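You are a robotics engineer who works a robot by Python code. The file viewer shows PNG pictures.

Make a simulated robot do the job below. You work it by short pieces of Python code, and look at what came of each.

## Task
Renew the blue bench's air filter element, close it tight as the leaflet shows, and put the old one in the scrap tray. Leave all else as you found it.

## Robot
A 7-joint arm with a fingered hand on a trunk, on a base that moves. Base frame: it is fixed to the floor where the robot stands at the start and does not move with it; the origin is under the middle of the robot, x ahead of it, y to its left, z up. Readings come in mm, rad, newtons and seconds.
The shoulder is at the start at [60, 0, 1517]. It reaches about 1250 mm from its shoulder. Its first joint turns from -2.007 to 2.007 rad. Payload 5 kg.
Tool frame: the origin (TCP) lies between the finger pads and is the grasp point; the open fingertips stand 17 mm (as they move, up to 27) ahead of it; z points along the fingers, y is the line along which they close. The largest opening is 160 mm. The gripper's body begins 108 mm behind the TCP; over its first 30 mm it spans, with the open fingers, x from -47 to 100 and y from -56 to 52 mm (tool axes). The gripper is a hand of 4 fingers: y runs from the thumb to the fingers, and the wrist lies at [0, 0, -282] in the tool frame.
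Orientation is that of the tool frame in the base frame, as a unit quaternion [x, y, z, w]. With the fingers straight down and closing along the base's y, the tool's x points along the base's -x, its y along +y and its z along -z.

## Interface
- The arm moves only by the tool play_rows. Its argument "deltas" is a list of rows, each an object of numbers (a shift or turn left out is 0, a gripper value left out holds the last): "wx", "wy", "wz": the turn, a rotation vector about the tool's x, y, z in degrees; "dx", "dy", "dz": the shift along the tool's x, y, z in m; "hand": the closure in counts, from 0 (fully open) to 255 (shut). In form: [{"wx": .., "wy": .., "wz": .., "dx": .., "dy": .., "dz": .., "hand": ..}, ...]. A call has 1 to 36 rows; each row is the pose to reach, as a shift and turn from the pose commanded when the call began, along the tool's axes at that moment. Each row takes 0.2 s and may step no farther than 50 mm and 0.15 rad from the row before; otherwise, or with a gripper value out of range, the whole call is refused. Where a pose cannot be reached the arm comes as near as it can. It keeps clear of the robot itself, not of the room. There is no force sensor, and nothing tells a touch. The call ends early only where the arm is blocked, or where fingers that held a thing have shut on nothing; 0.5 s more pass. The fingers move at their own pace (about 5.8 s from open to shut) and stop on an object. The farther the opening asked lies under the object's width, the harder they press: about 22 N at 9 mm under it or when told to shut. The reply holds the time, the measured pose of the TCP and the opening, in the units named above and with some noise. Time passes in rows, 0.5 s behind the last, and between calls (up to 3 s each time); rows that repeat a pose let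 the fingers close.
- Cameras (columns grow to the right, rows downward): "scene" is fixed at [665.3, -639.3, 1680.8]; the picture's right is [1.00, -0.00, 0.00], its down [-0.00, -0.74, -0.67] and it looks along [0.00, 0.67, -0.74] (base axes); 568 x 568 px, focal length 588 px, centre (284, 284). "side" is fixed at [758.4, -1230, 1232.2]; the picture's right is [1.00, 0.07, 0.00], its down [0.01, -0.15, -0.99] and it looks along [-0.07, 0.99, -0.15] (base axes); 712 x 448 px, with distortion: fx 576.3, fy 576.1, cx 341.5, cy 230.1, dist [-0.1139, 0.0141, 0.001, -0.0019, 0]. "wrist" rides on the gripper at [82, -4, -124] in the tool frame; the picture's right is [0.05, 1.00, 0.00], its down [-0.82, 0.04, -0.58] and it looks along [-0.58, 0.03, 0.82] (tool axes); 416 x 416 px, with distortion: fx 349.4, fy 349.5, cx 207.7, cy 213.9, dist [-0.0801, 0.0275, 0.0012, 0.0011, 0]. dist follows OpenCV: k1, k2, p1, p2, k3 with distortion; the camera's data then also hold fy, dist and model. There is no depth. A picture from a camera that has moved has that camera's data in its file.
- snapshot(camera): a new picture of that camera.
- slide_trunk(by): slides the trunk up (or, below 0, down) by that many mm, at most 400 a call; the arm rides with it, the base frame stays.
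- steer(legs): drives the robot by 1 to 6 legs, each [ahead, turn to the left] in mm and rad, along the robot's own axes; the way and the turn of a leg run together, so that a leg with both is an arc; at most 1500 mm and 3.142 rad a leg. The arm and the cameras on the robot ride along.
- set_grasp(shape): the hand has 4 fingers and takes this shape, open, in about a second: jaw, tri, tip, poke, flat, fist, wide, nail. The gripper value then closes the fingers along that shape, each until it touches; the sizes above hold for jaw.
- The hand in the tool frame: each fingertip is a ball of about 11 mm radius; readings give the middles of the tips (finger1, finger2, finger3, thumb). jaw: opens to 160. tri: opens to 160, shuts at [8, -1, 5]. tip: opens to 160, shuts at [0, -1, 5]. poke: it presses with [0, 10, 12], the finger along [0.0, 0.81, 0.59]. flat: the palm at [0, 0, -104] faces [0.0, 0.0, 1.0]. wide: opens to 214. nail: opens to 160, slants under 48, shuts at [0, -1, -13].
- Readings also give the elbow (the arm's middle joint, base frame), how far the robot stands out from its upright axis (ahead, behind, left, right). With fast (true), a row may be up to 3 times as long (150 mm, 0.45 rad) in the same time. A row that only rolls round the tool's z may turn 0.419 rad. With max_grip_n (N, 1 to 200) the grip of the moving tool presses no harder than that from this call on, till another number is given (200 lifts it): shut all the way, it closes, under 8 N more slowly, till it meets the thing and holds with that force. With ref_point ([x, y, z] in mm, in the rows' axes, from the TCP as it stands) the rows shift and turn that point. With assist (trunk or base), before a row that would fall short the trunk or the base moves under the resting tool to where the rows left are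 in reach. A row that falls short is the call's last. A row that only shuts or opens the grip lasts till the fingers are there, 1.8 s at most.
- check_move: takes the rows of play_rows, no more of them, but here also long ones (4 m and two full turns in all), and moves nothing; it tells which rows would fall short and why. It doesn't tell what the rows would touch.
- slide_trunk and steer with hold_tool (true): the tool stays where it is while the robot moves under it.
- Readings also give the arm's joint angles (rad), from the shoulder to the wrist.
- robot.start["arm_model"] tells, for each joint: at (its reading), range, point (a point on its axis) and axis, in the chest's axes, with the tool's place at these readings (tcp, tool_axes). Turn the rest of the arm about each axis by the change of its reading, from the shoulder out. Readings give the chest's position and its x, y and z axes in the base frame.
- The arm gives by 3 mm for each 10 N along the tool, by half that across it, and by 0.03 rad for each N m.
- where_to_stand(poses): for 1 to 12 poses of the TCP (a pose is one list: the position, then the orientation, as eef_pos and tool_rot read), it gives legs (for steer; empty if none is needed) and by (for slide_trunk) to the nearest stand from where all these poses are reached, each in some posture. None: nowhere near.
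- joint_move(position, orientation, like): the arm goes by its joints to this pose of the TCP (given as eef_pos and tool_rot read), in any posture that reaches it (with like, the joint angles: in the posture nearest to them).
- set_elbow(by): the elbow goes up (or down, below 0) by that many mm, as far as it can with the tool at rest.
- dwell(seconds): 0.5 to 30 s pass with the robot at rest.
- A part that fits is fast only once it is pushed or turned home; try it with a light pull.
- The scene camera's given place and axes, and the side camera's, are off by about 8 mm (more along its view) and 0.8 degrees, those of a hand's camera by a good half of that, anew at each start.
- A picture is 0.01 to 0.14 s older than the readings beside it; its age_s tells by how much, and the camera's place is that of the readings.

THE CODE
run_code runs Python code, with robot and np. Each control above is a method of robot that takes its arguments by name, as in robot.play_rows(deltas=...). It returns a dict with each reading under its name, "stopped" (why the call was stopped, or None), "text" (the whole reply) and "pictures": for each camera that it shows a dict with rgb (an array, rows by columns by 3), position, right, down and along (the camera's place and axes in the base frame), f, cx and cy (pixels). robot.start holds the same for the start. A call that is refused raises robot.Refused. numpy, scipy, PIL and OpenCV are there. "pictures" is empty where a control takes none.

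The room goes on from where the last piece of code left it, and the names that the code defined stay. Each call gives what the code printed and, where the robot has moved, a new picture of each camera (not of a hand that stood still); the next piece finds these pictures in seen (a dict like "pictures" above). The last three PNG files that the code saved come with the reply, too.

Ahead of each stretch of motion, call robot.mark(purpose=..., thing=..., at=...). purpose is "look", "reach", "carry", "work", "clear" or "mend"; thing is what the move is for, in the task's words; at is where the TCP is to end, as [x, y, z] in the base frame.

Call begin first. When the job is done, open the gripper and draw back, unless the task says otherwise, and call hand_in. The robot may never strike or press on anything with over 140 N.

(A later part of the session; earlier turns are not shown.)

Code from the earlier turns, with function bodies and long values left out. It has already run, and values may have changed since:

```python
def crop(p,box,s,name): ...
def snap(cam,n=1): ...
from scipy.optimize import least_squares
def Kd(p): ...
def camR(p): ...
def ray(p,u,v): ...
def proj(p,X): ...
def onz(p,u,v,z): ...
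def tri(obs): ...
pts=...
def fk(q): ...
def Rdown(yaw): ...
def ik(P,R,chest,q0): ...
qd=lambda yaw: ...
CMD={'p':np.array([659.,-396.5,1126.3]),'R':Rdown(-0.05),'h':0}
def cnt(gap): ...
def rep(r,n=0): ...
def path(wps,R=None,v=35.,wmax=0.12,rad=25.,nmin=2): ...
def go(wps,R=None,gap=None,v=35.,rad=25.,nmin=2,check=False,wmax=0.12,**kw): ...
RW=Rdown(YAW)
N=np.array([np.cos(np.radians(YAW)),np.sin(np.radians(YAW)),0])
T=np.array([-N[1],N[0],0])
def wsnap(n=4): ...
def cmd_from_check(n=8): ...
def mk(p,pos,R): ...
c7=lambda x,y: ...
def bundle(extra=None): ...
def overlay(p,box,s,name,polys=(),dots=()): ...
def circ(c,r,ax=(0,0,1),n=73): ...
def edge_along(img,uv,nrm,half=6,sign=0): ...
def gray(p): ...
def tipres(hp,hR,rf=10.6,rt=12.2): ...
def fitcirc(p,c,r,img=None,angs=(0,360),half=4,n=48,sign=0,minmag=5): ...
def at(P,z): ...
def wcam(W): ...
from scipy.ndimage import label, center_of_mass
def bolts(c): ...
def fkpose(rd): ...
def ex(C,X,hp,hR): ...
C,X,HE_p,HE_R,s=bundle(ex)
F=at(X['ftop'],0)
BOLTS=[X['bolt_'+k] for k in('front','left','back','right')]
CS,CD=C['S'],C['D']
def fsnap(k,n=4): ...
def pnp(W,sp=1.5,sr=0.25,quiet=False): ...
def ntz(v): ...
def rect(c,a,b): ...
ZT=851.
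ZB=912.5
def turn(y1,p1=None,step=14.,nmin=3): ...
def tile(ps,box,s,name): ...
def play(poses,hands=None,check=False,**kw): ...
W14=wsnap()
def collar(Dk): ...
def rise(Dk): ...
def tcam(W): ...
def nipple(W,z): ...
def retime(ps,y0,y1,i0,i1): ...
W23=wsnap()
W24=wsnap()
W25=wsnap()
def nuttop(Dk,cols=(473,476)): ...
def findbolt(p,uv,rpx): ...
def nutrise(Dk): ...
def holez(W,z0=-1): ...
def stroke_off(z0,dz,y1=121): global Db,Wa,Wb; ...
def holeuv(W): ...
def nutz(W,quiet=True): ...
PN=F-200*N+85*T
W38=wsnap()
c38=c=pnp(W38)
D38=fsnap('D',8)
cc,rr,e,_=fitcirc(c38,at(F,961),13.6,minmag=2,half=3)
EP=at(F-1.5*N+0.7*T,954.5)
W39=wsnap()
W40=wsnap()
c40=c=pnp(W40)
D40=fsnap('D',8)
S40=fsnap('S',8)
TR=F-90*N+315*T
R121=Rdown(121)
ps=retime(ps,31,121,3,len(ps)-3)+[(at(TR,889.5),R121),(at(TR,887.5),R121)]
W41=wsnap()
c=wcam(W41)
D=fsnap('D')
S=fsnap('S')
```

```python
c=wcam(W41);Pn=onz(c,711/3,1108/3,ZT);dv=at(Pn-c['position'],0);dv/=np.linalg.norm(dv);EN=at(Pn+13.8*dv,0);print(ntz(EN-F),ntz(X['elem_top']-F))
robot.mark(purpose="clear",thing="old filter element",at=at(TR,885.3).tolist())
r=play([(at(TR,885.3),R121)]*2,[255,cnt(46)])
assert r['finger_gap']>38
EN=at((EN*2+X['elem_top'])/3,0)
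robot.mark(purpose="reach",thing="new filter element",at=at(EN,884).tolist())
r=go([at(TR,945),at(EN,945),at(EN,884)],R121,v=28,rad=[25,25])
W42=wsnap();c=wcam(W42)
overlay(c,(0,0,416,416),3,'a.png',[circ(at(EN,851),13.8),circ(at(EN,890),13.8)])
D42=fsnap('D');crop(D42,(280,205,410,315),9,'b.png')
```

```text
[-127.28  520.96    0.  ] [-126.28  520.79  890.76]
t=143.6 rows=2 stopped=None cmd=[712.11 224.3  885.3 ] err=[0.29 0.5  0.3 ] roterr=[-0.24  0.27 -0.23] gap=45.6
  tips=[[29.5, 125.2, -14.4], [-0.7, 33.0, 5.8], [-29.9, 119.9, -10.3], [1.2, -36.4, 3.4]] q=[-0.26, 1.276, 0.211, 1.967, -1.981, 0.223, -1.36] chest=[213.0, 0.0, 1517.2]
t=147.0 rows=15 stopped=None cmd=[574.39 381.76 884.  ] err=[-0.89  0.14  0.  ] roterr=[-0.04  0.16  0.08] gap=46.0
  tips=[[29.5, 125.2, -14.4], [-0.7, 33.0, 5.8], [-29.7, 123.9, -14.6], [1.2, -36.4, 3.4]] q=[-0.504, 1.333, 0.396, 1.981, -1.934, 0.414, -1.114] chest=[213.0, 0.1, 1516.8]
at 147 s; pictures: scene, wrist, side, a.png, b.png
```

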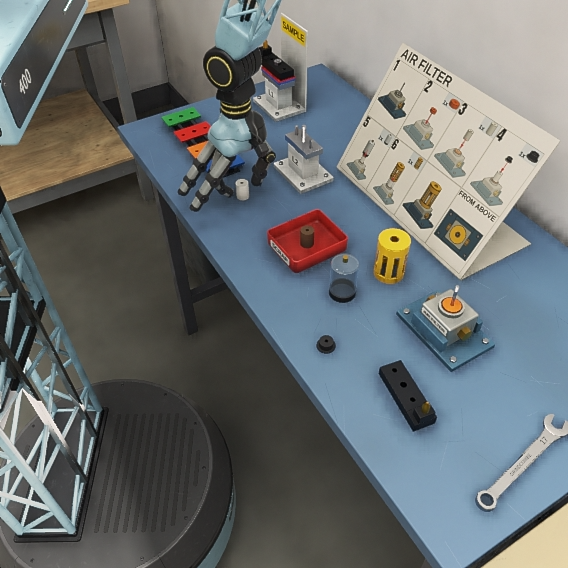

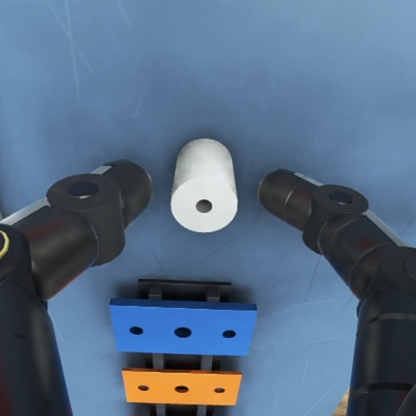

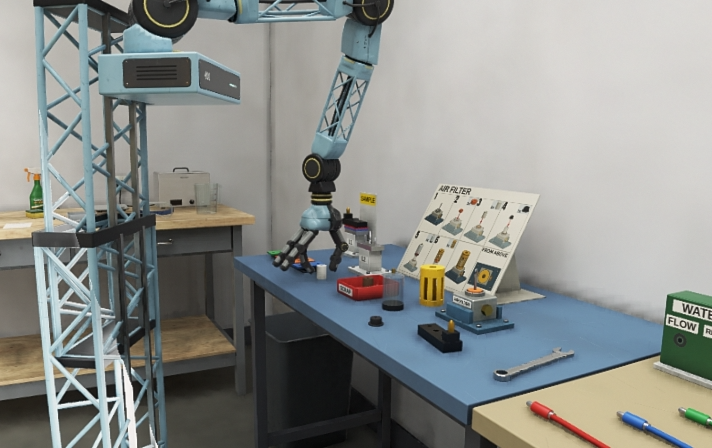

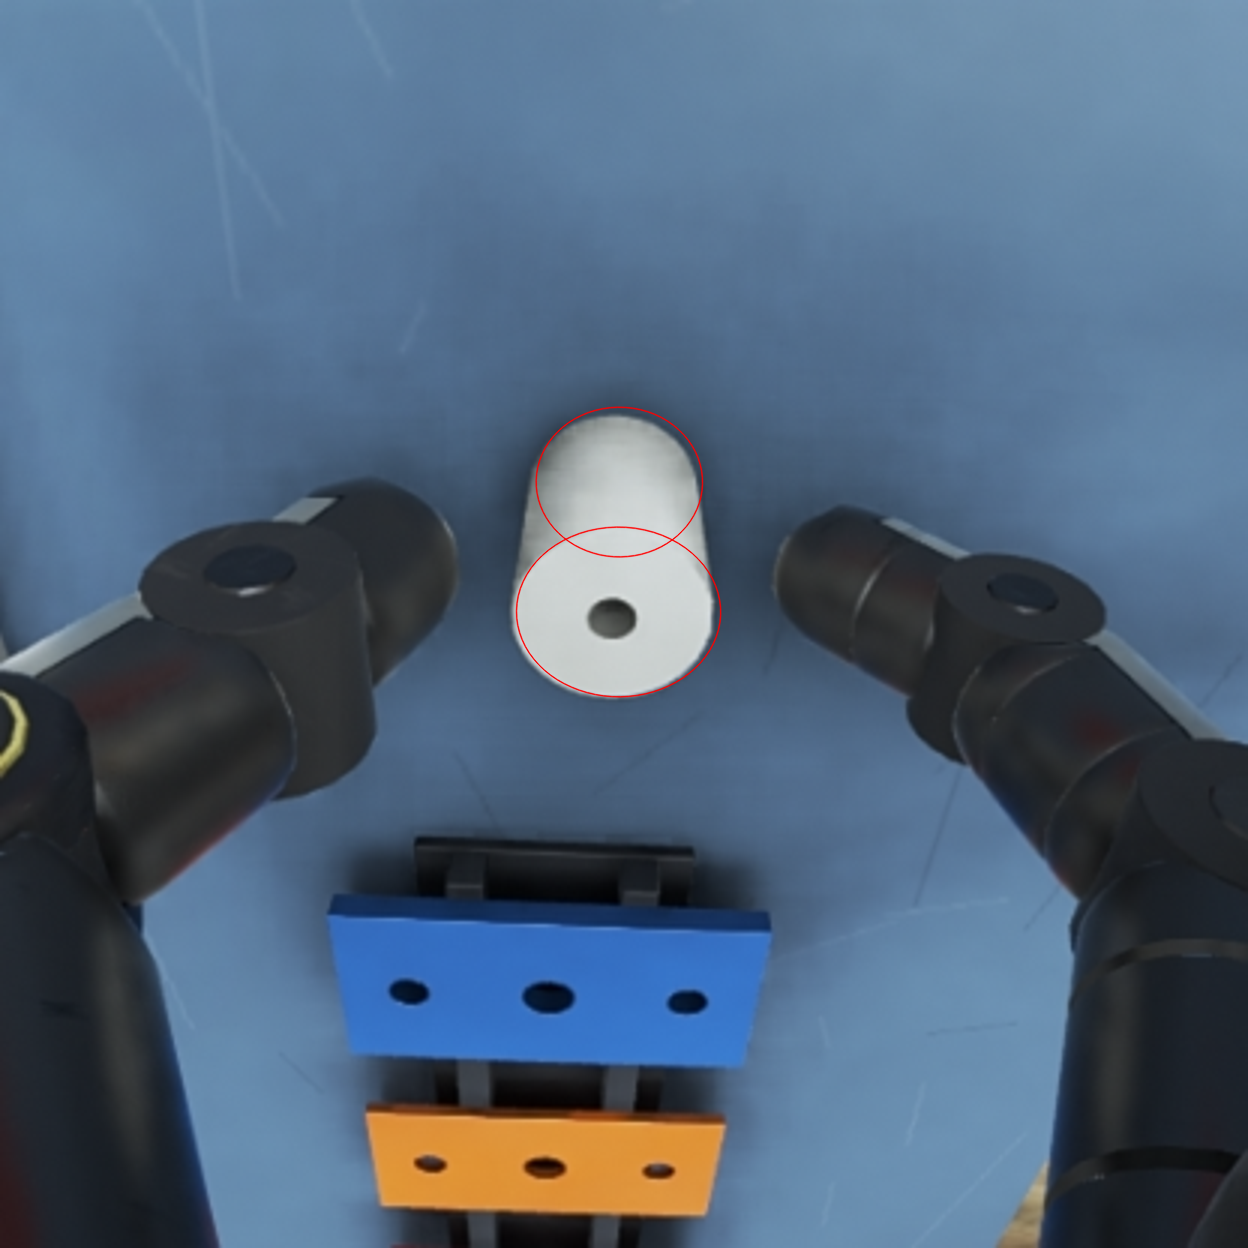

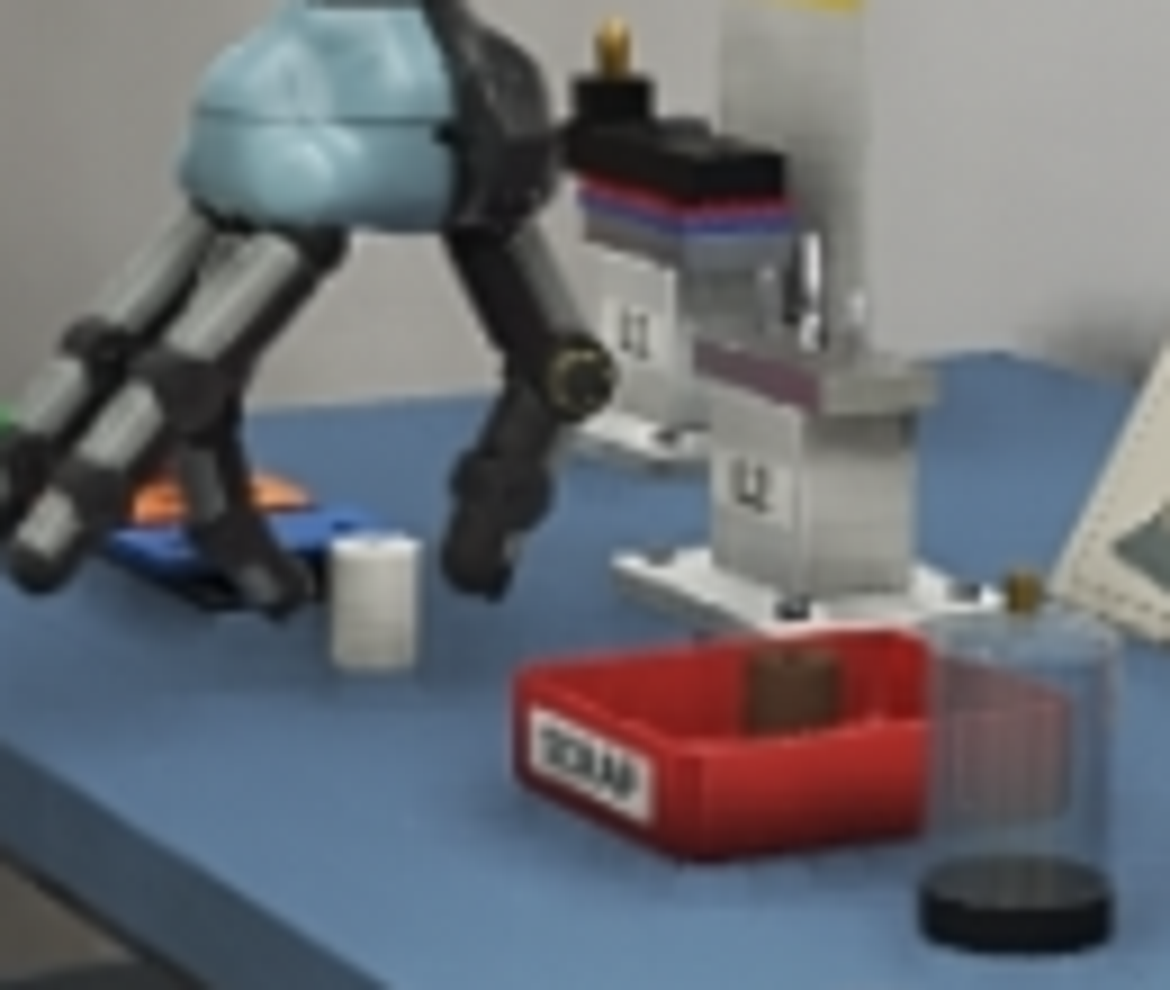

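```python
P=at(EN+0.6*N,882.8)
r=play([(P,R121)]*2,[cnt(42),255],max_grip_n=10)
W43=wsnap()
assert 21<r['finger_gap']<30
HP=at(F-1.0*N+0.7*T,1007)
robot.mark(purpose="carry",thing="new filter element",at=HP.tolist())
ps=path([at(P,1030),at(HP,1040),HP],RW,v=36,rad=[100,16])
ps=retime(ps,121,31,4,len(ps)-3)
for p,R in ps: print(ntz(p-F),end=' ')
print(len(ps),play(ps,check=True)['text'])
r=play(ps)
W44=wsnap();c44=c=pnp(W44);D44=fsnap('D',8);S44=fsnap('S',8)
overlay(c,(0,0,416,416),3,'a.png',[circ(at(F,1007+7),13.8),circ(at(F,1007-31),13.8),circ(at(F,ZB),22)],BOLTS+[at(F,969.5)])
tile([W40,W43,W44],(150,90,265,245),4,'b.png')
tile([D40,D44],(455,235,495,302),14,'c.png')
```

```text
t=149.1 rows=2 stopped=None cmd=[574.9  382.07 882.8 ] err=[0.3  0.23 0.7 ] roterr=[-0.04  0.16  0.08] gap=25.4
  tips=[[29.7, 111.9, -4.0], [-0.5, 18.7, 5.4], [-29.8, 110.6, -3.9], [-0.1, -26.5, 2.9]] q=[-0.503, 1.337, 0.396, 1.981, -1.939, 0.414, -1.112] chest=[213.0, 0.1, 1516.8]
[-126.35  520.9   885.47] [-126.35  520.9   893.47] [-126.35  520.9   906.81] [-126.35  520.9   925.49] [-126.35  520.9   949.5 ] [-125.68  518.14  978.61] [-121.6   501.22 1008.05] [-114.54  471.9  1024.62] [-106.57  438.84 1031.03] [ -98.45  405.15 1032.23] [ -90.33  371.43 1032.87] [ -82.21  337.72 1033.52] [ -74.08  304.   1034.17] [ -65.96  270.29 1034.82] [ -57.84  236.57 1035.47] [ -49.71  202.86 1036.11] [ -41.59  169.14 1036.76] [ -33.46  135.43 1037.41] [ -25.34  101.71 1038.06] [ -17.22   68.   1038.71] [ -10.34   39.47 1039.25] [  -4.72   16.13 1039.7 ] [  -1.24    1.68 1030.91] [  -1.      0.7  1017.67] [  -1.      0.7  1009.67] [  -1.     0.7 1007. ] 26 every row is in reach
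fingertips at the last pose, as now bent (base frame): [[867.0, 81.0, 1011.0], [940.0, 17.0, 1002.0], [919.0, 111.0, 1011.0], [964.0, -22.0, 1004.0]]
t=154.6 rows=26 stopped=None cmd=[ 950.27    0.73 1007.  ] err=[-0.07 -0.03  0.9 ] roterr=[-0.08 -0.14  0.21] gap=25.1
  tips=[[29.8, 95.0, 4.5], [-0.2, 18.9, 5.9], [-29.6, 96.2, 4.2], [-0.1, -26.5, 2.9]] q=[0.344, 1.183, 0.461, 1.653, -0.934, 0.539, -1.41] chest=[213.0, 0.3, 1516.2]
pnp ['bolt_front', 'bolt_left', 'bolt_back', 'bolt_right'] err(N,T,Z) [ 0.64 -0.54 -0.38] rot [-0.11 -0.1   0.19] res 0.08810331242182202
at 155 s; pictures: scene, wrist, side, a.png, b.png, c.png
```

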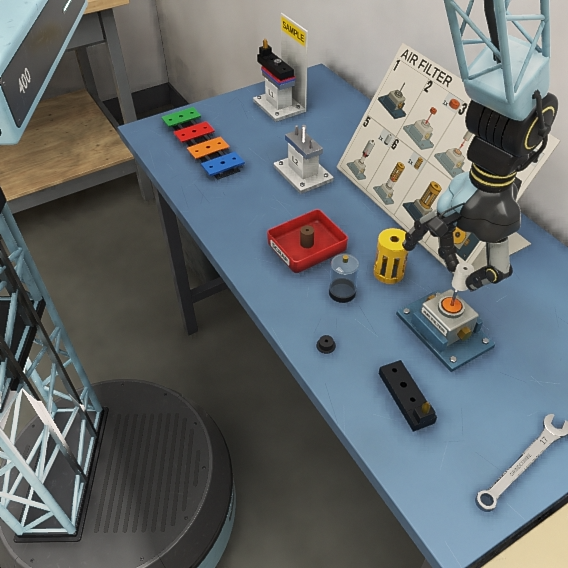

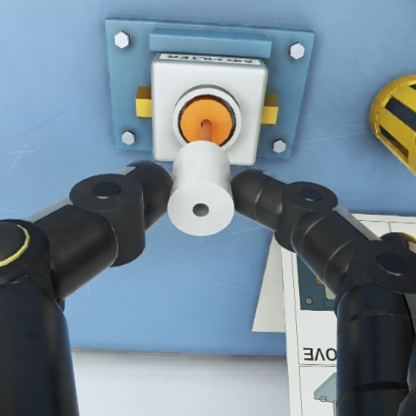

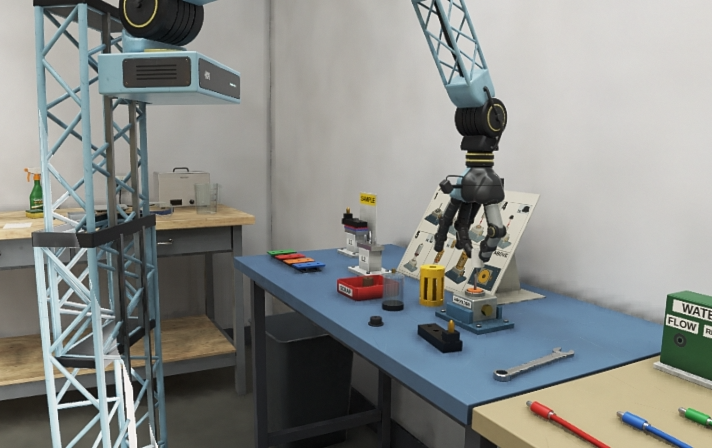

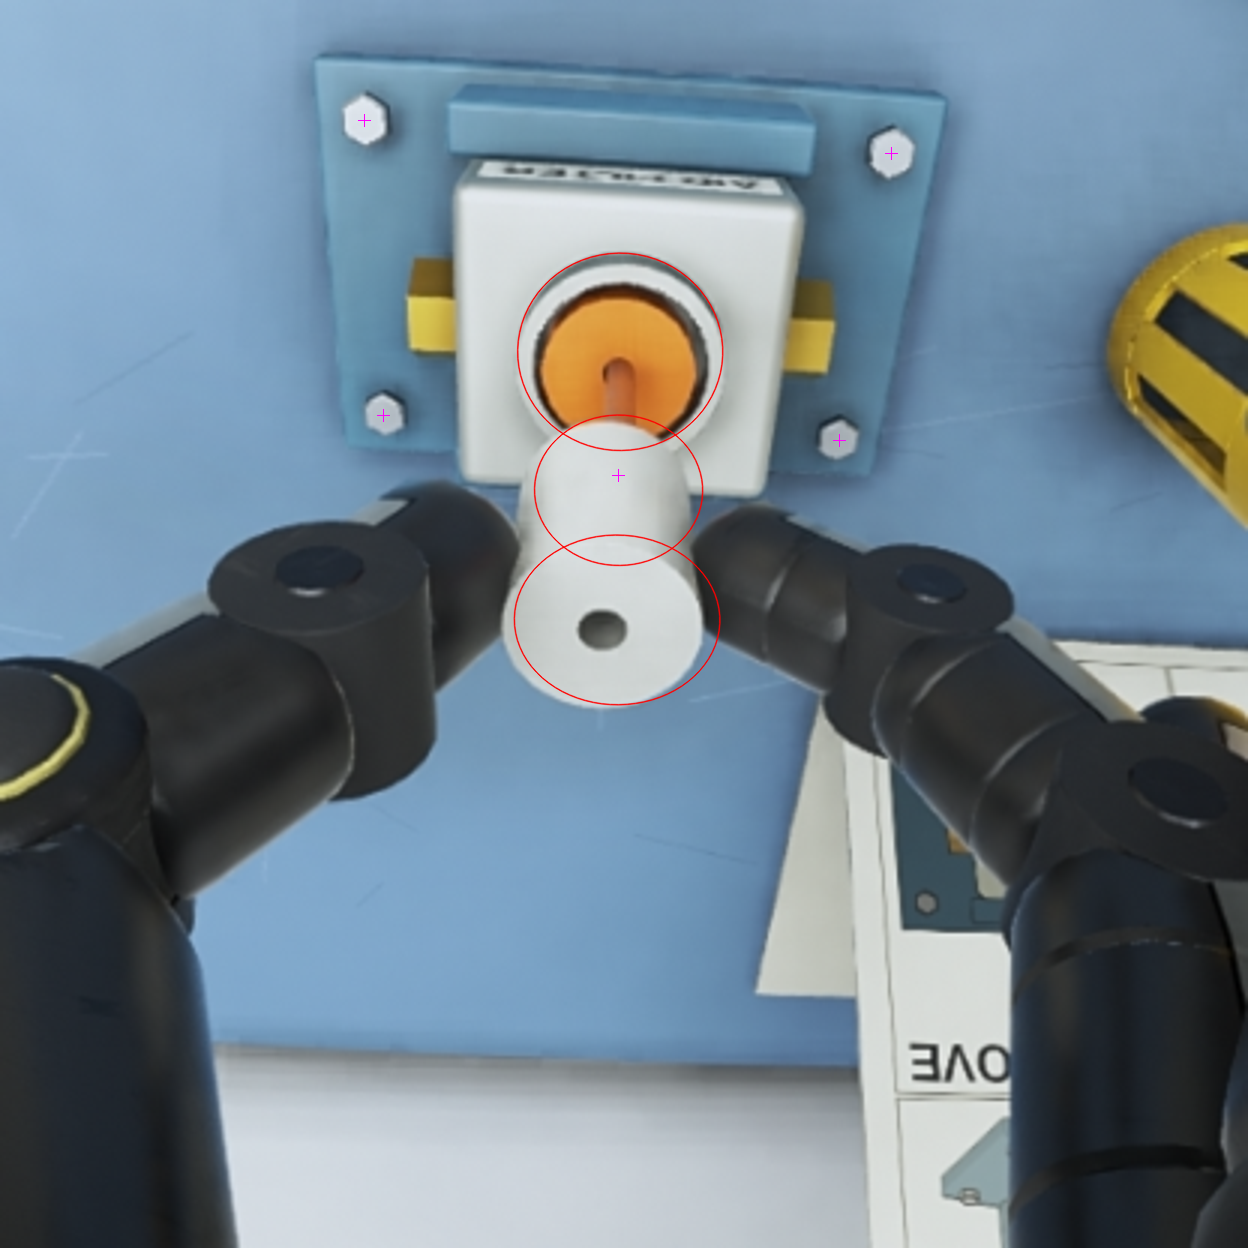

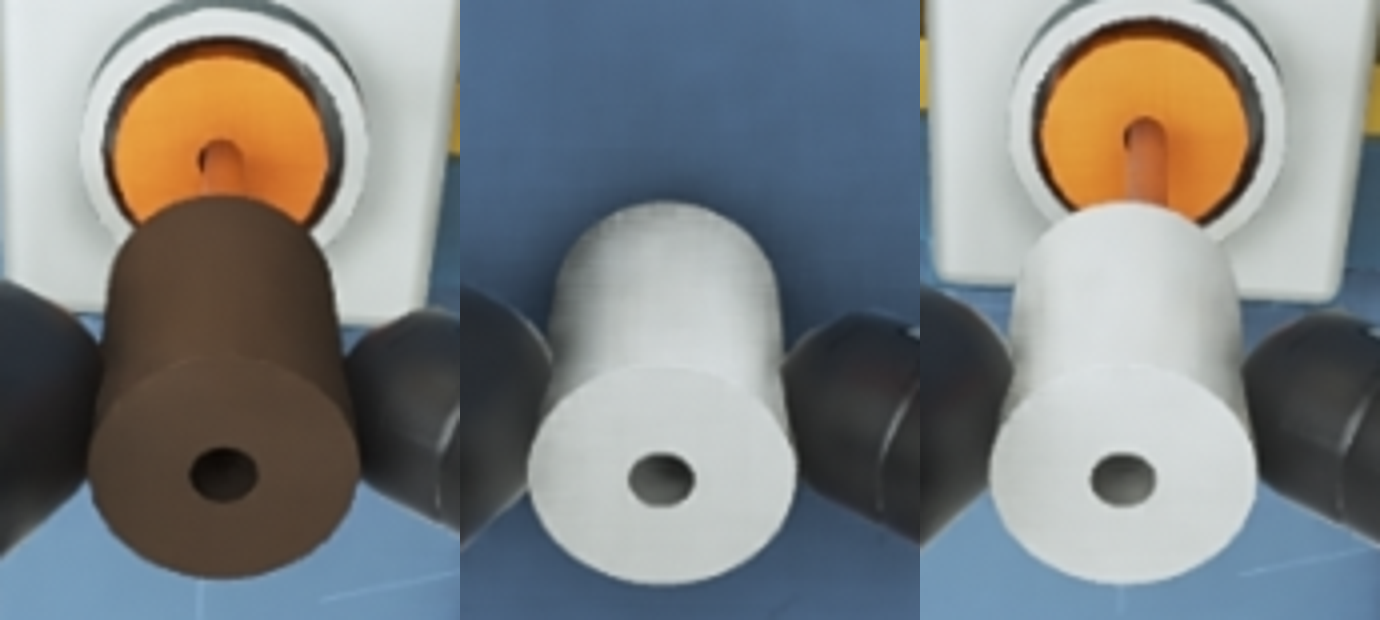

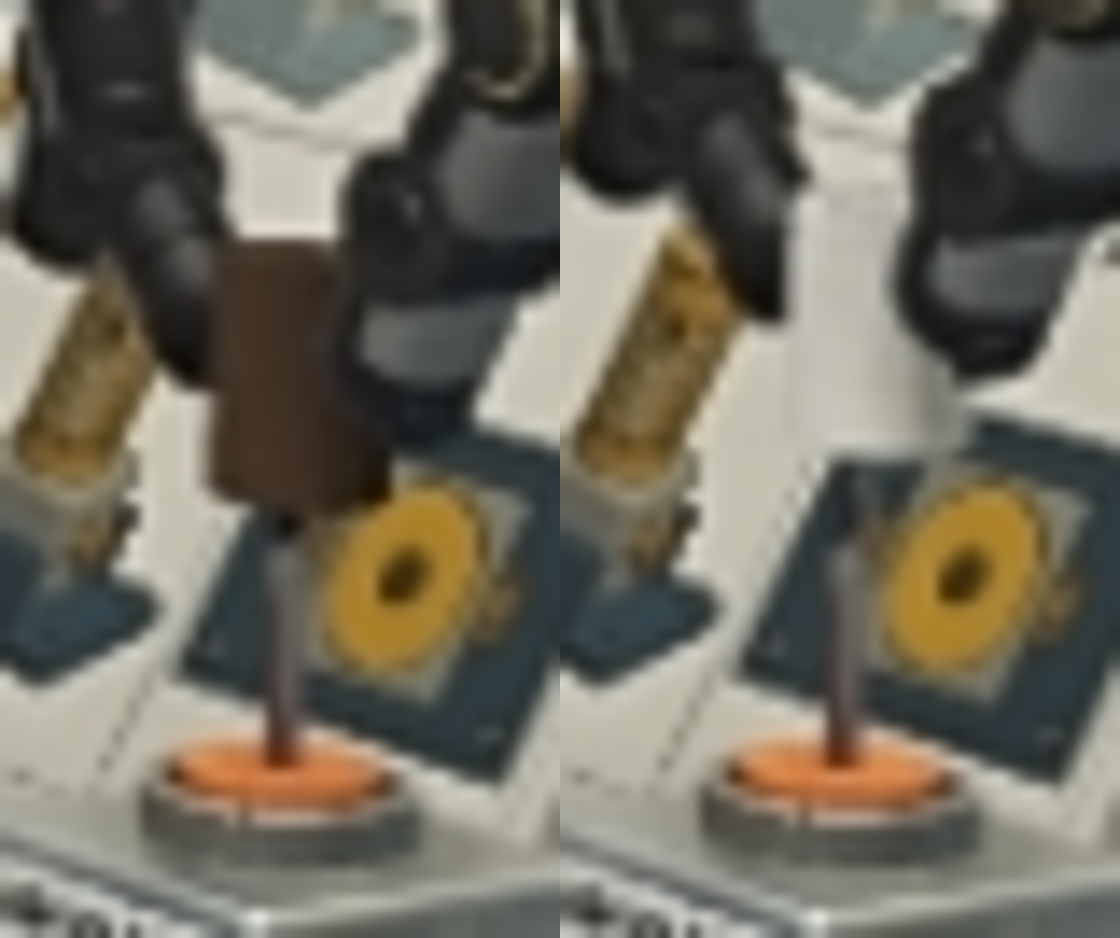

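```python
def elem_inhand(W,zt=7.,L=38.):
    c=tcam(W);g=gray(W);sub=g[198:222,190:216];m=sub<(sub.min()+0.6*(np.median(sub)-sub.min()));Lb,n=label(m);k=np.bincount(Lb[Lb>0]).argmax();cy,cx=center_of_mass(Lb==k)
    h=onz(c,190+cx+.5,198+cy+.5,zt)
    top,rt,e,_=fitcirc(c,h,13.7,angs=(-75,75),half=3)
    hh,rh,_,_=fitcirc(c,h,3.5,half=2.5,minmag=2)
    E=fitcirc(c,at(h,zt-L),13.7,angs=(115,245),half=4)[3];Pz=np.array([onz(c,*e,zt-L) for e in E])
    s=least_squares(lambda x:np.linalg.norm(Pz[:,:2]-x,axis=1)-13.6,h[:2],loss='soft_l1',f_scale=.2)
    bot=np.r_[s.x,zt-L];print('hole',ntz(hh),round(rh,2),'top',ntz(top),round(rt,2),'bot',ntz(bot),np.median(abs(s.fun)).round(2));return hh,bot
for W in (W39,W40,W41,W42,W43,W44): elem_inhand(W)
def world(c,v): return c['tp']+c['tR']@RW.T@v
print('old bottom on stud',ntz(world(c40,elem_inhand(W40)[1])-F),'new bottom',ntz(world(c44,elem_inhand(W43)[1])-F))
```

```text
hole [-0.04 -2.2   7.  ] 3.23 top [-0.32 -0.82  7.  ] 14.61 bot [  0.51  -0.79 -31.  ] 0.18
hole [ 0.94 -0.02  7.  ] 3.4 top [ 0.68 -0.17  7.  ] 13.77 bot [  0.36  -0.58 -31.  ] 0.1
hole [ 0.83 -0.07  7.  ] 3.39 top [ 0.88 -0.18  7.  ] 13.67 bot [  0.57  -0.65 -31.  ] 0.07
hole [-0.23 -0.87  7.  ] 3.26 top [-0.32 -0.86  7.  ] 13.46 bot [  0.46  -0.87 -31.  ] 0.05
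hole [ 1.7  -2.26  7.  ] 3.32 top [ 1.65 -2.25  7.  ] 13.57 bot [  1.53  -2.29 -31.  ] 0.05
hole [ 1.7  -2.07  7.  ] 3.3 top [ 1.62 -2.11  7.  ] 13.57 bot [  1.44  -2.19 -31.  ] 0.07
hole [ 0.94 -0.02  7.  ] 3.4 top [ 0.68 -0.17  7.  ] 13.77 bot [  0.36  -0.58 -31.  ] 0.1
hole [ 1.7  -2.26  7.  ] 3.32 top [ 1.65 -2.25  7.  ] 13.57 bot [  1.53  -2.29 -31.  ] 0.05
old bottom on stud [  0.22  -0.08 965.94] new bottom [  1.22  -2.18 975.62]
at 155 s; pictures: none, as the robot has not moved
```

```python
IP=HP-1.55*N+2.3*T
robot.mark(purpose="carry",thing="new filter element",at=at(IP,955).tolist())
r=play([(at(IP,z),RW) for z in (1006,1004.5,1003,1001.5,1000,998,996)])
W45=wsnap();c45=c=pnp(W45,sp=3);D45=fsnap('D',8);h,b=elem_inhand(W45,5.85);print(ntz(world(c,b)-F))
overlay(c,(0,0,416,416),3,'a.png',[circ(at(F,996+5.85),13.7),circ(at(F,996-32.15),13.7),circ(at(F,ZB),22)],BOLTS)
tile([D40,D45],(455,235,495,302),14,'c.png')
```

```text
t=156.5 rows=7 stopped=None cmd=[947.76   1.9  996.  ] err=[-0.56 -2.1   0.  ] roterr=[-0.05 -0.25  0.21] gap=25.1
  tips=[[29.8, 95.0, 4.5], [-0.2, 18.9, 5.9], [-29.6, 96.2, 4.2], [-0.1, -26.5, 2.9]] q=[0.335, 1.196, 0.449, 1.651, -0.941, 0.524, -1.401] chest=[212.9, 0.5, 1516.2]
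pnp ['bolt_front', 'bolt_left', 'bolt_back', 'bolt_right'] err(N,T,Z) [ 0.51 -1.04 -0.17] rot [-0.12 -0.11  0.22] res 0.06990059891924716
hole [ 2.54 -2.05  5.85] 3.34 top [ 2.38 -2.1   5.85] 13.72 bot [  1.76  -2.27 -32.15] 0.07
[ -0.21  -0.36 963.69]
at 156 s; pictures: scene, wrist, side, a.png, c.png
```

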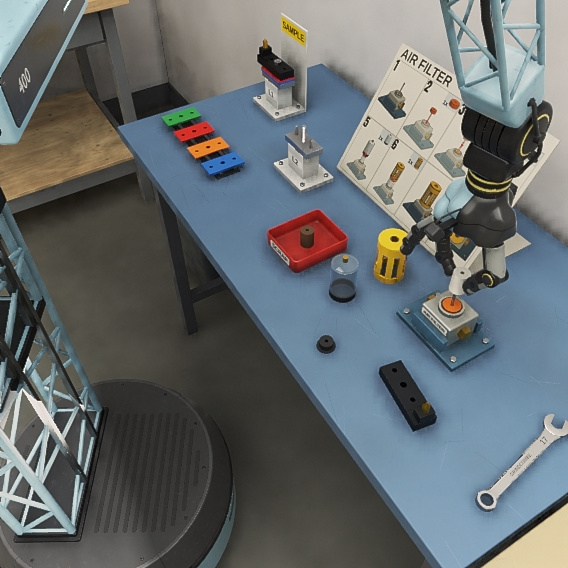

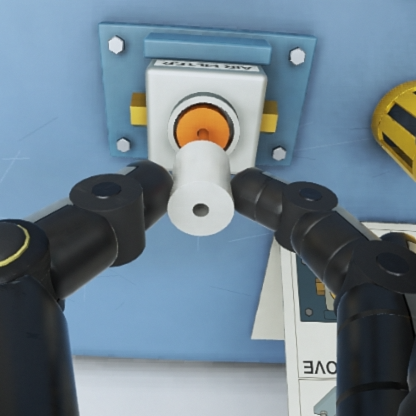

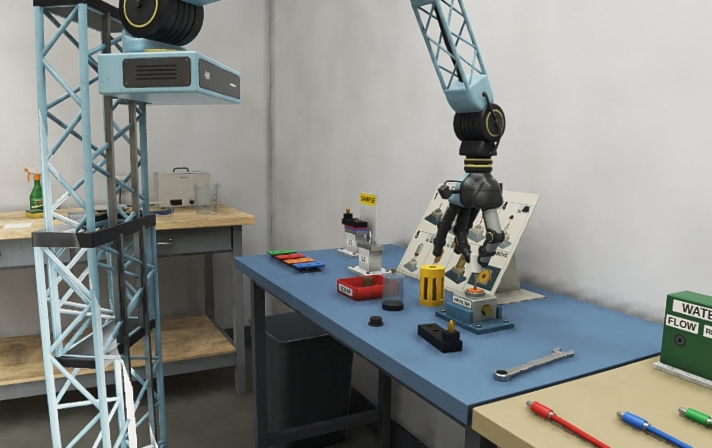

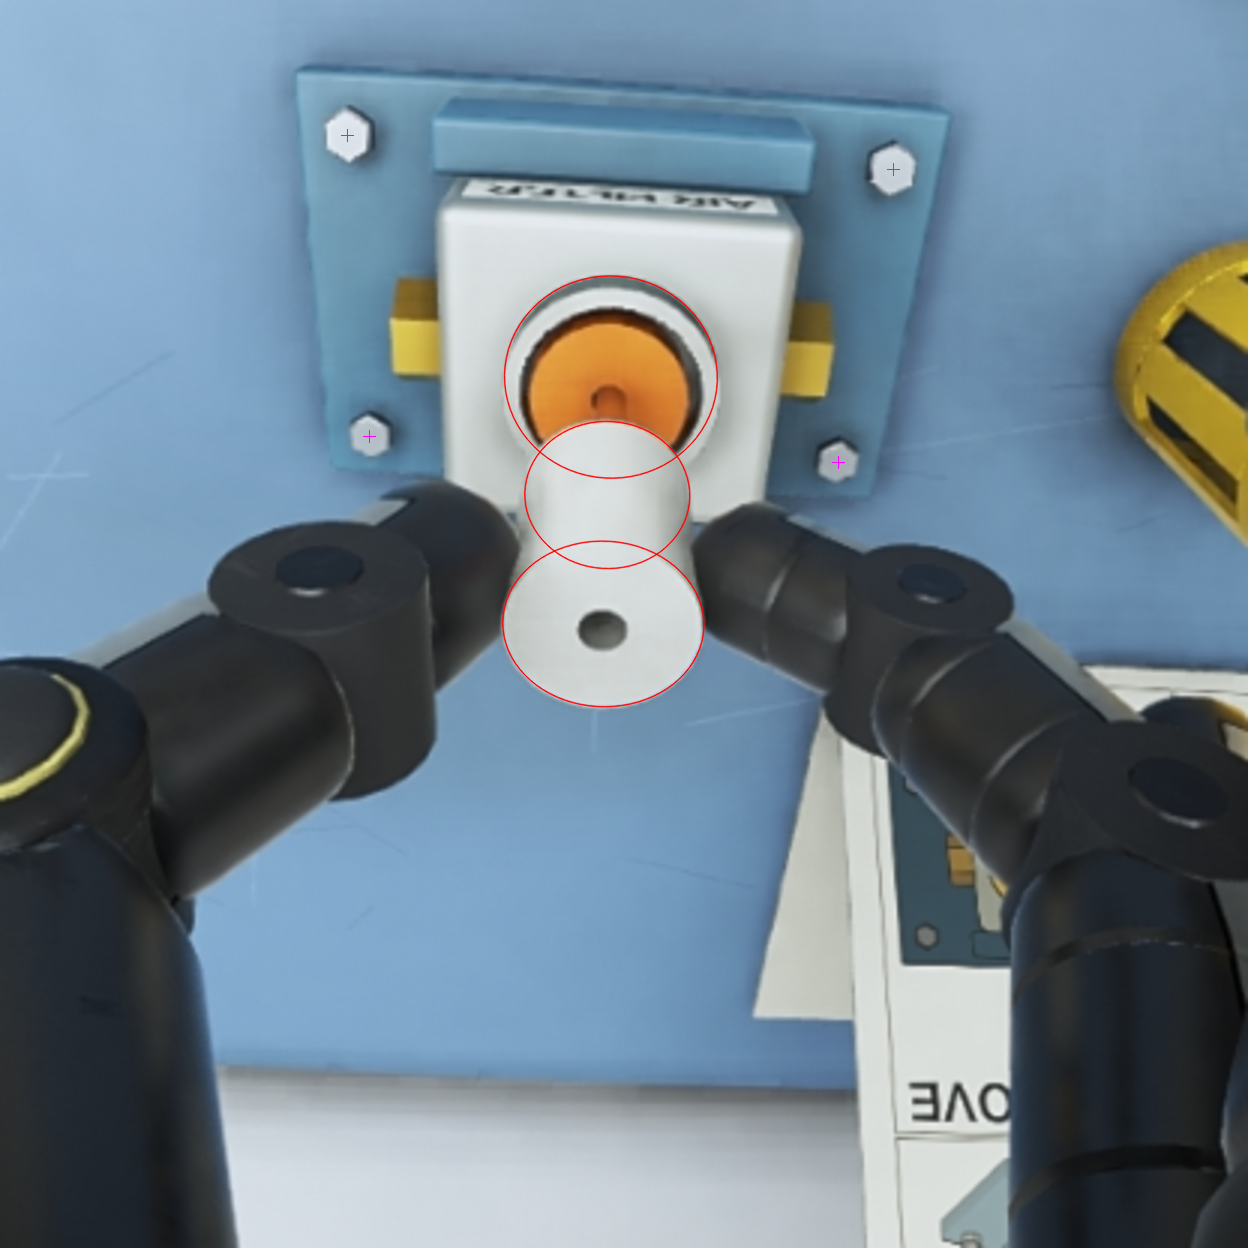

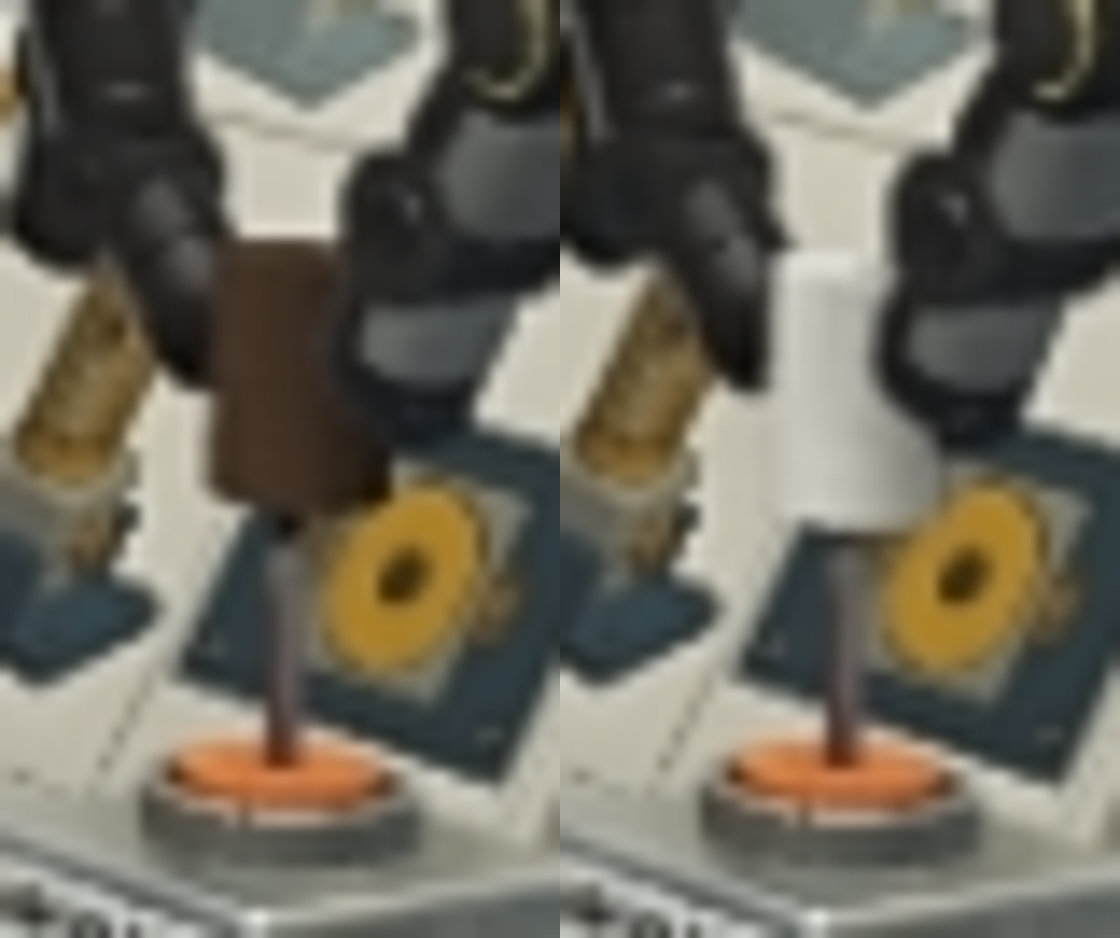

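```python
r=go([at(IP+0.2*T-0.2*N,954.8)],RW,v=8)
W46=wsnap();c=pnp(W46,sp=3);h,b=elem_inhand(W46,5.85)
ok=r['eef_pos'][2]<957.5
if ok:
    robot.mark(purpose="clear",thing="new filter element",at=CMD['p'].tolist())
    r=play([(CMD['p'],RW)],[cnt(44)])
W47=wsnap();D47=fsnap('D',8);S47=fsnap('S',8)
tile([W38,W46,W47],(150,90,265,245),4,'b.png')
tile([D38,D47],(455,235,495,302),14,'c.png')
overlay(S47,(306,324,346,364),20,'a.png',[circ(at(PN,ZT+14.3),12.2),circ(at(PN,ZT),17)],[at(PN,ZT+14.3)])
```

```text
t=158.2 rows=7 stopped=None cmd=[947.48   1.97 954.8 ] err=[ 1.22 -0.77  0.8 ] roterr=[-0.05 -0.25  0.21] gap=24.9
  tips=[[29.8, 95.0, 4.5], [0.3, 19.6, 5.8], [-29.6, 95.5, 4.7], [-0.1, -26.5, 2.9]] q=[0.311, 1.262, 0.415, 1.604, -0.958, 0.49, -1.391] chest=[211.4, 0.7, 1517.0]
pnp ['bolt_front', 'bolt_left', 'bolt_back', 'bolt_right'] err(N,T,Z) [-1.19 -1.45  1.86] rot [ 0.21 -1.2   0.22] res 1.2205689805654176
hole [ 3.25 -0.51  5.85] 3.51 top [ 1.45 -1.41  5.85] 14.67 bot [  2.14  -1.65 -32.15] 0.1
t=159.9 rows=1 stopped=None cmd=[947.48   1.97 954.8 ] err=[ 0.42 -0.67 -1.  ] roterr=[-0.05 -0.25  0.21] gap=45.6
  tips=[[30.5, 124.0, -14.3], [0.0, 31.5, 5.4], [-29.3, 123.8, -14.4], [-0.5, -35.1, 4.1]] q=[0.309, 1.264, 0.415, 1.604, -0.958, 0.489, -1.391] chest=[211.9, 0.7, 1516.9]
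at 160 s; pictures: scene, wrist, side, b.png, c.png, a.png
```

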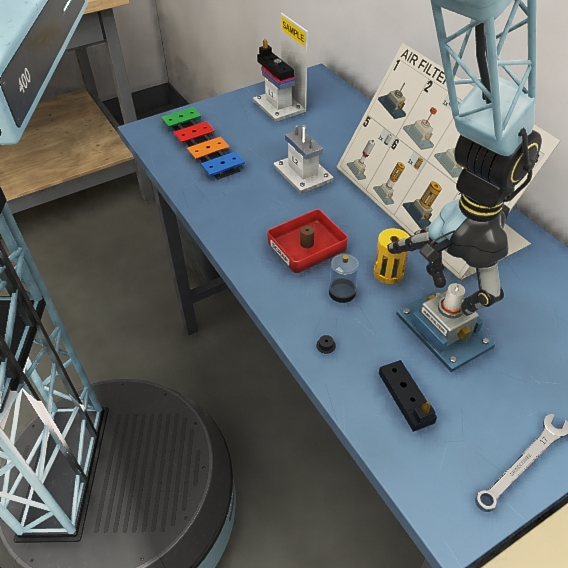

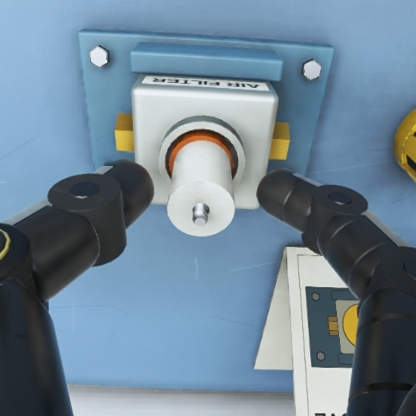

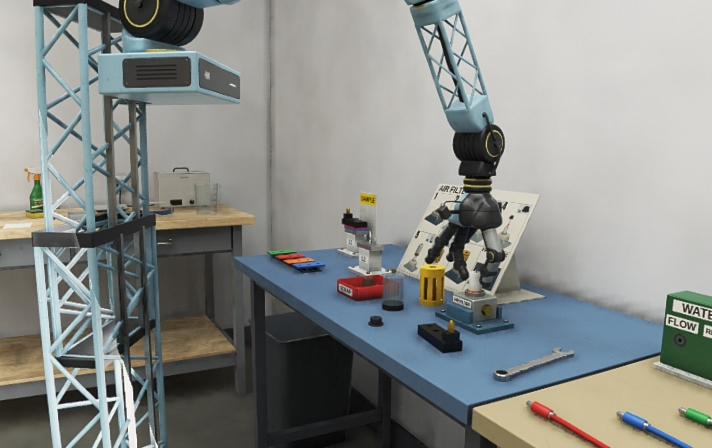

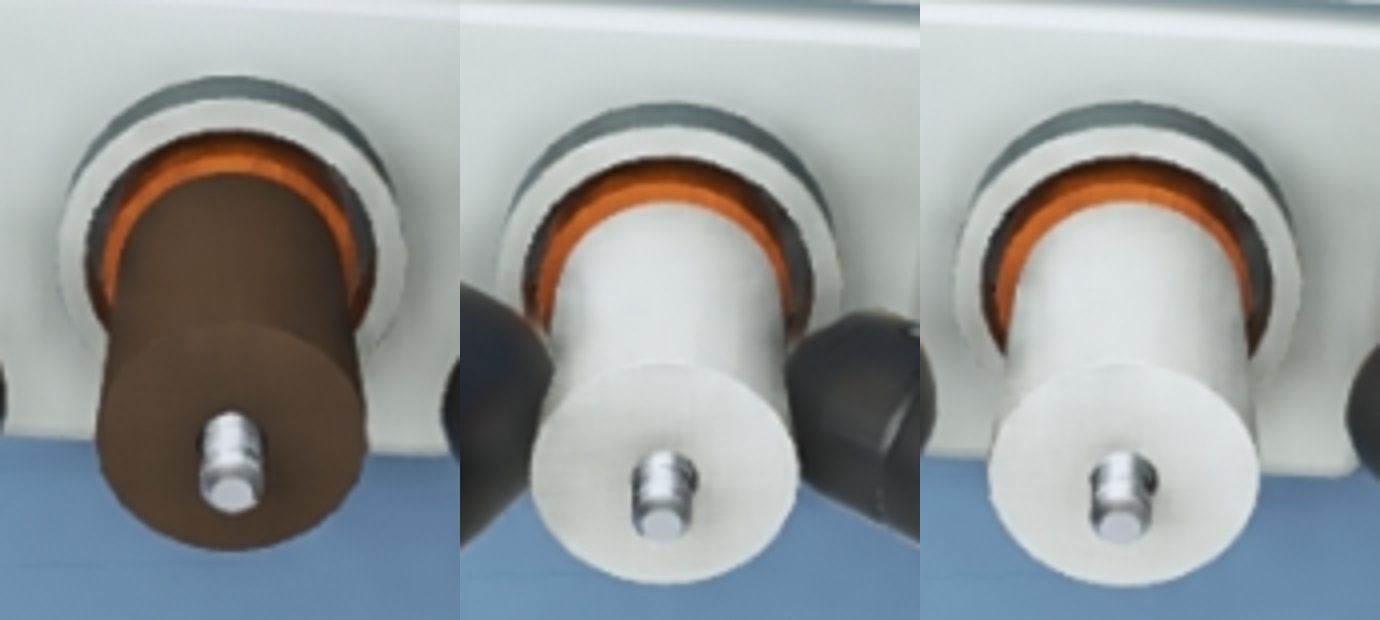

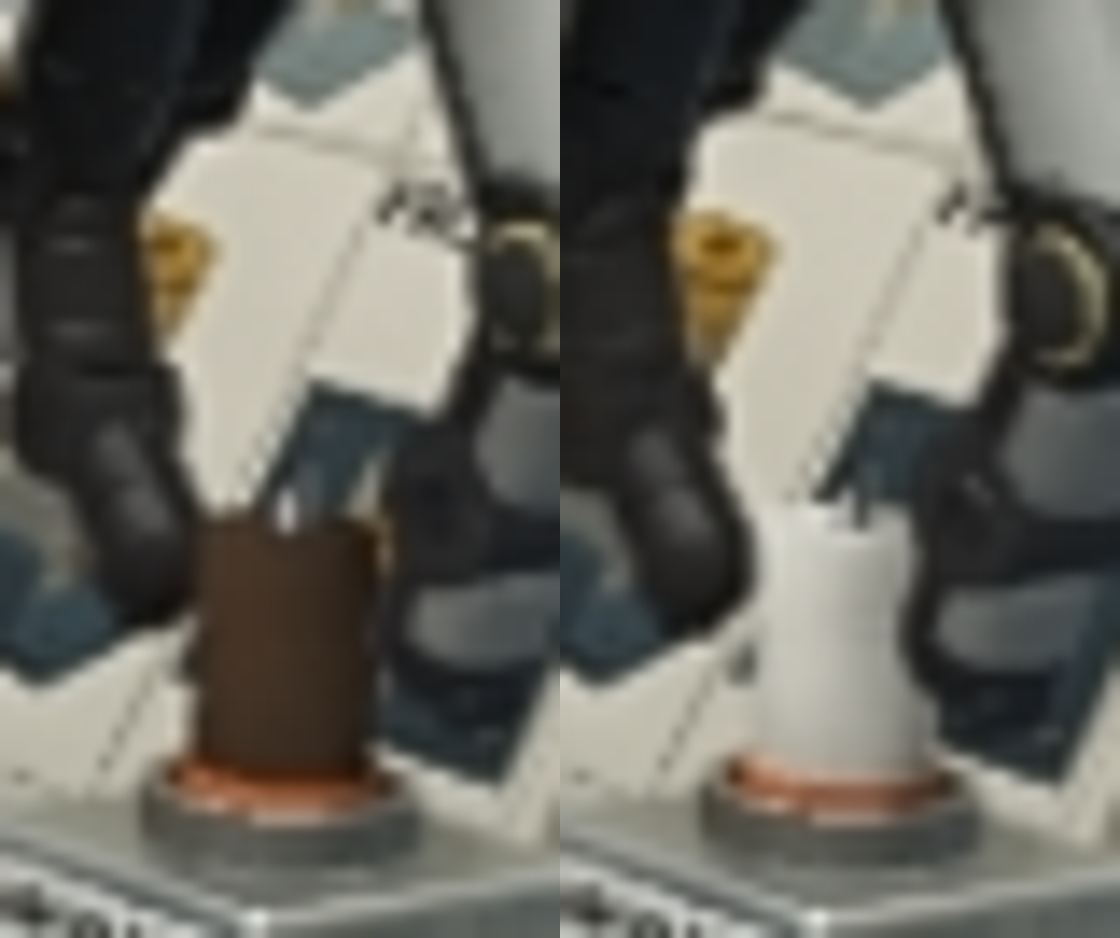

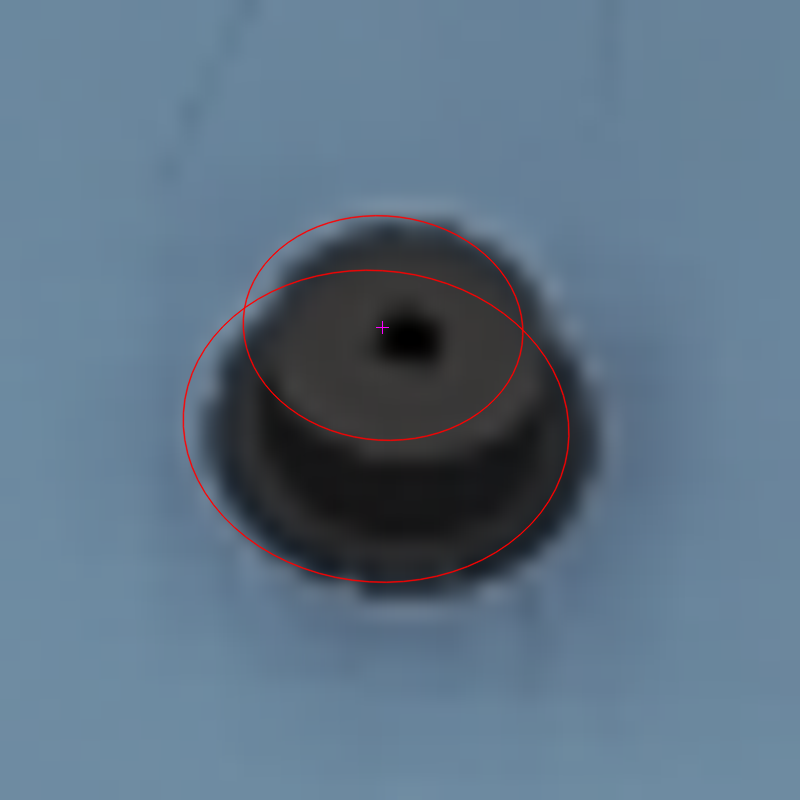

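```python
PN2=at(onz(CS,306+409/20,324+339/20,866),0);print(ntz(PN2-PN))
PN2=at(PN+0.5*(PN2-PN)+0.5*(-3.3*T),0)
robot.mark(purpose="reach",thing="black nut",at=at(PN2,868).tolist())
r=go([at(CMD['p'],1015),at(PN2,1000),at(PN2,868)],RW,v=32,rad=[22,55])
W48=wsnap();print(holez(W48))
c=wcam(W48);overlay(c,(104,80,312,288),5,'b.png',[circ(at(PN2,866),12.2),circ(at(PN2,ZT),17)])
def nut_inhand(W,zt=-1.):
    c=tcam(W);h=onz(c,*holeuv(W),zt);hh,rh,_,_=fitcirc(c,h,3.25,half=2.5,minmag=1)
    top,rt,e,E=fitcirc(c,hh,12.2,angs=(-55,55),half=3);rt2=np.median([np.linalg.norm(onz(c,*e,zt)-hh) for e in E])
    zb=zt-14.3;E=fitcirc(c,at(hh,zb),17,angs=(140,220),half=4,img=gray(W),sign=1)[3];Pz=np.array([onz(c,*e,zb) for e in E])
    s=least_squares(lambda x:np.linalg.norm(Pz[:,:2]-x,axis=1)-17,h[:2],loss='soft_l1',f_scale=.2);bot=np.r_[s.x,zb]
    print('hole',ntz(hh),round(rh,2),'rtop',round(rt,2),round(rt2,2),'bot',ntz(bot),np.median(abs(s.fun)).round(2));return hh,bot
for W,zt in ((W23,975.2-977.68),(W24,975.2-976.58),(W25,975.2-978.6),(W48,-2)): nut_inhand(W,zt)
```

```text
[ 0.89 -2.68  0.  ]
t=163.5 rows=16 stopped=None cmd=[738.2  -31.84 868.  ] err=[ 1.4  -0.06  0.  ] roterr=[-0.14  0.08  0.1 ] gap=45.6
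  tips=[[30.3, 123.3, -15.3], [0.0, 33.1, 5.3], [-29.7, 123.7, -15.1], [-0.5, -35.1, 4.1]] q=[-0.169, 1.319, -0.234, 1.997, -0.948, -0.279, -1.07] chest=[212.6, 0.2, 1516.5]
[ 0.    1.63 -4.37]
hole [-0.31 -0.85 -2.48] 3.25 rtop 12.52 12.67 bot [ -0.45  -0.83 -16.78] 0.05
hole [ 0.38 -0.64 -1.38] 3.25 rtop 12.62 12.57 bot [  0.23  -0.75 -15.68] 0.03
hole [ 0.72 -0.01 -3.4 ] 3.27 rtop 12.61 12.61 bot [  0.58  -0.13 -17.7 ] 0.04
hole [-1.36  1.55 -2.  ] 3.2 rtop 12.25 12.52 bot [ -1.19   1.49 -16.3 ] 0.04
at 164 s; pictures: scene, wrist, side, b.png
```

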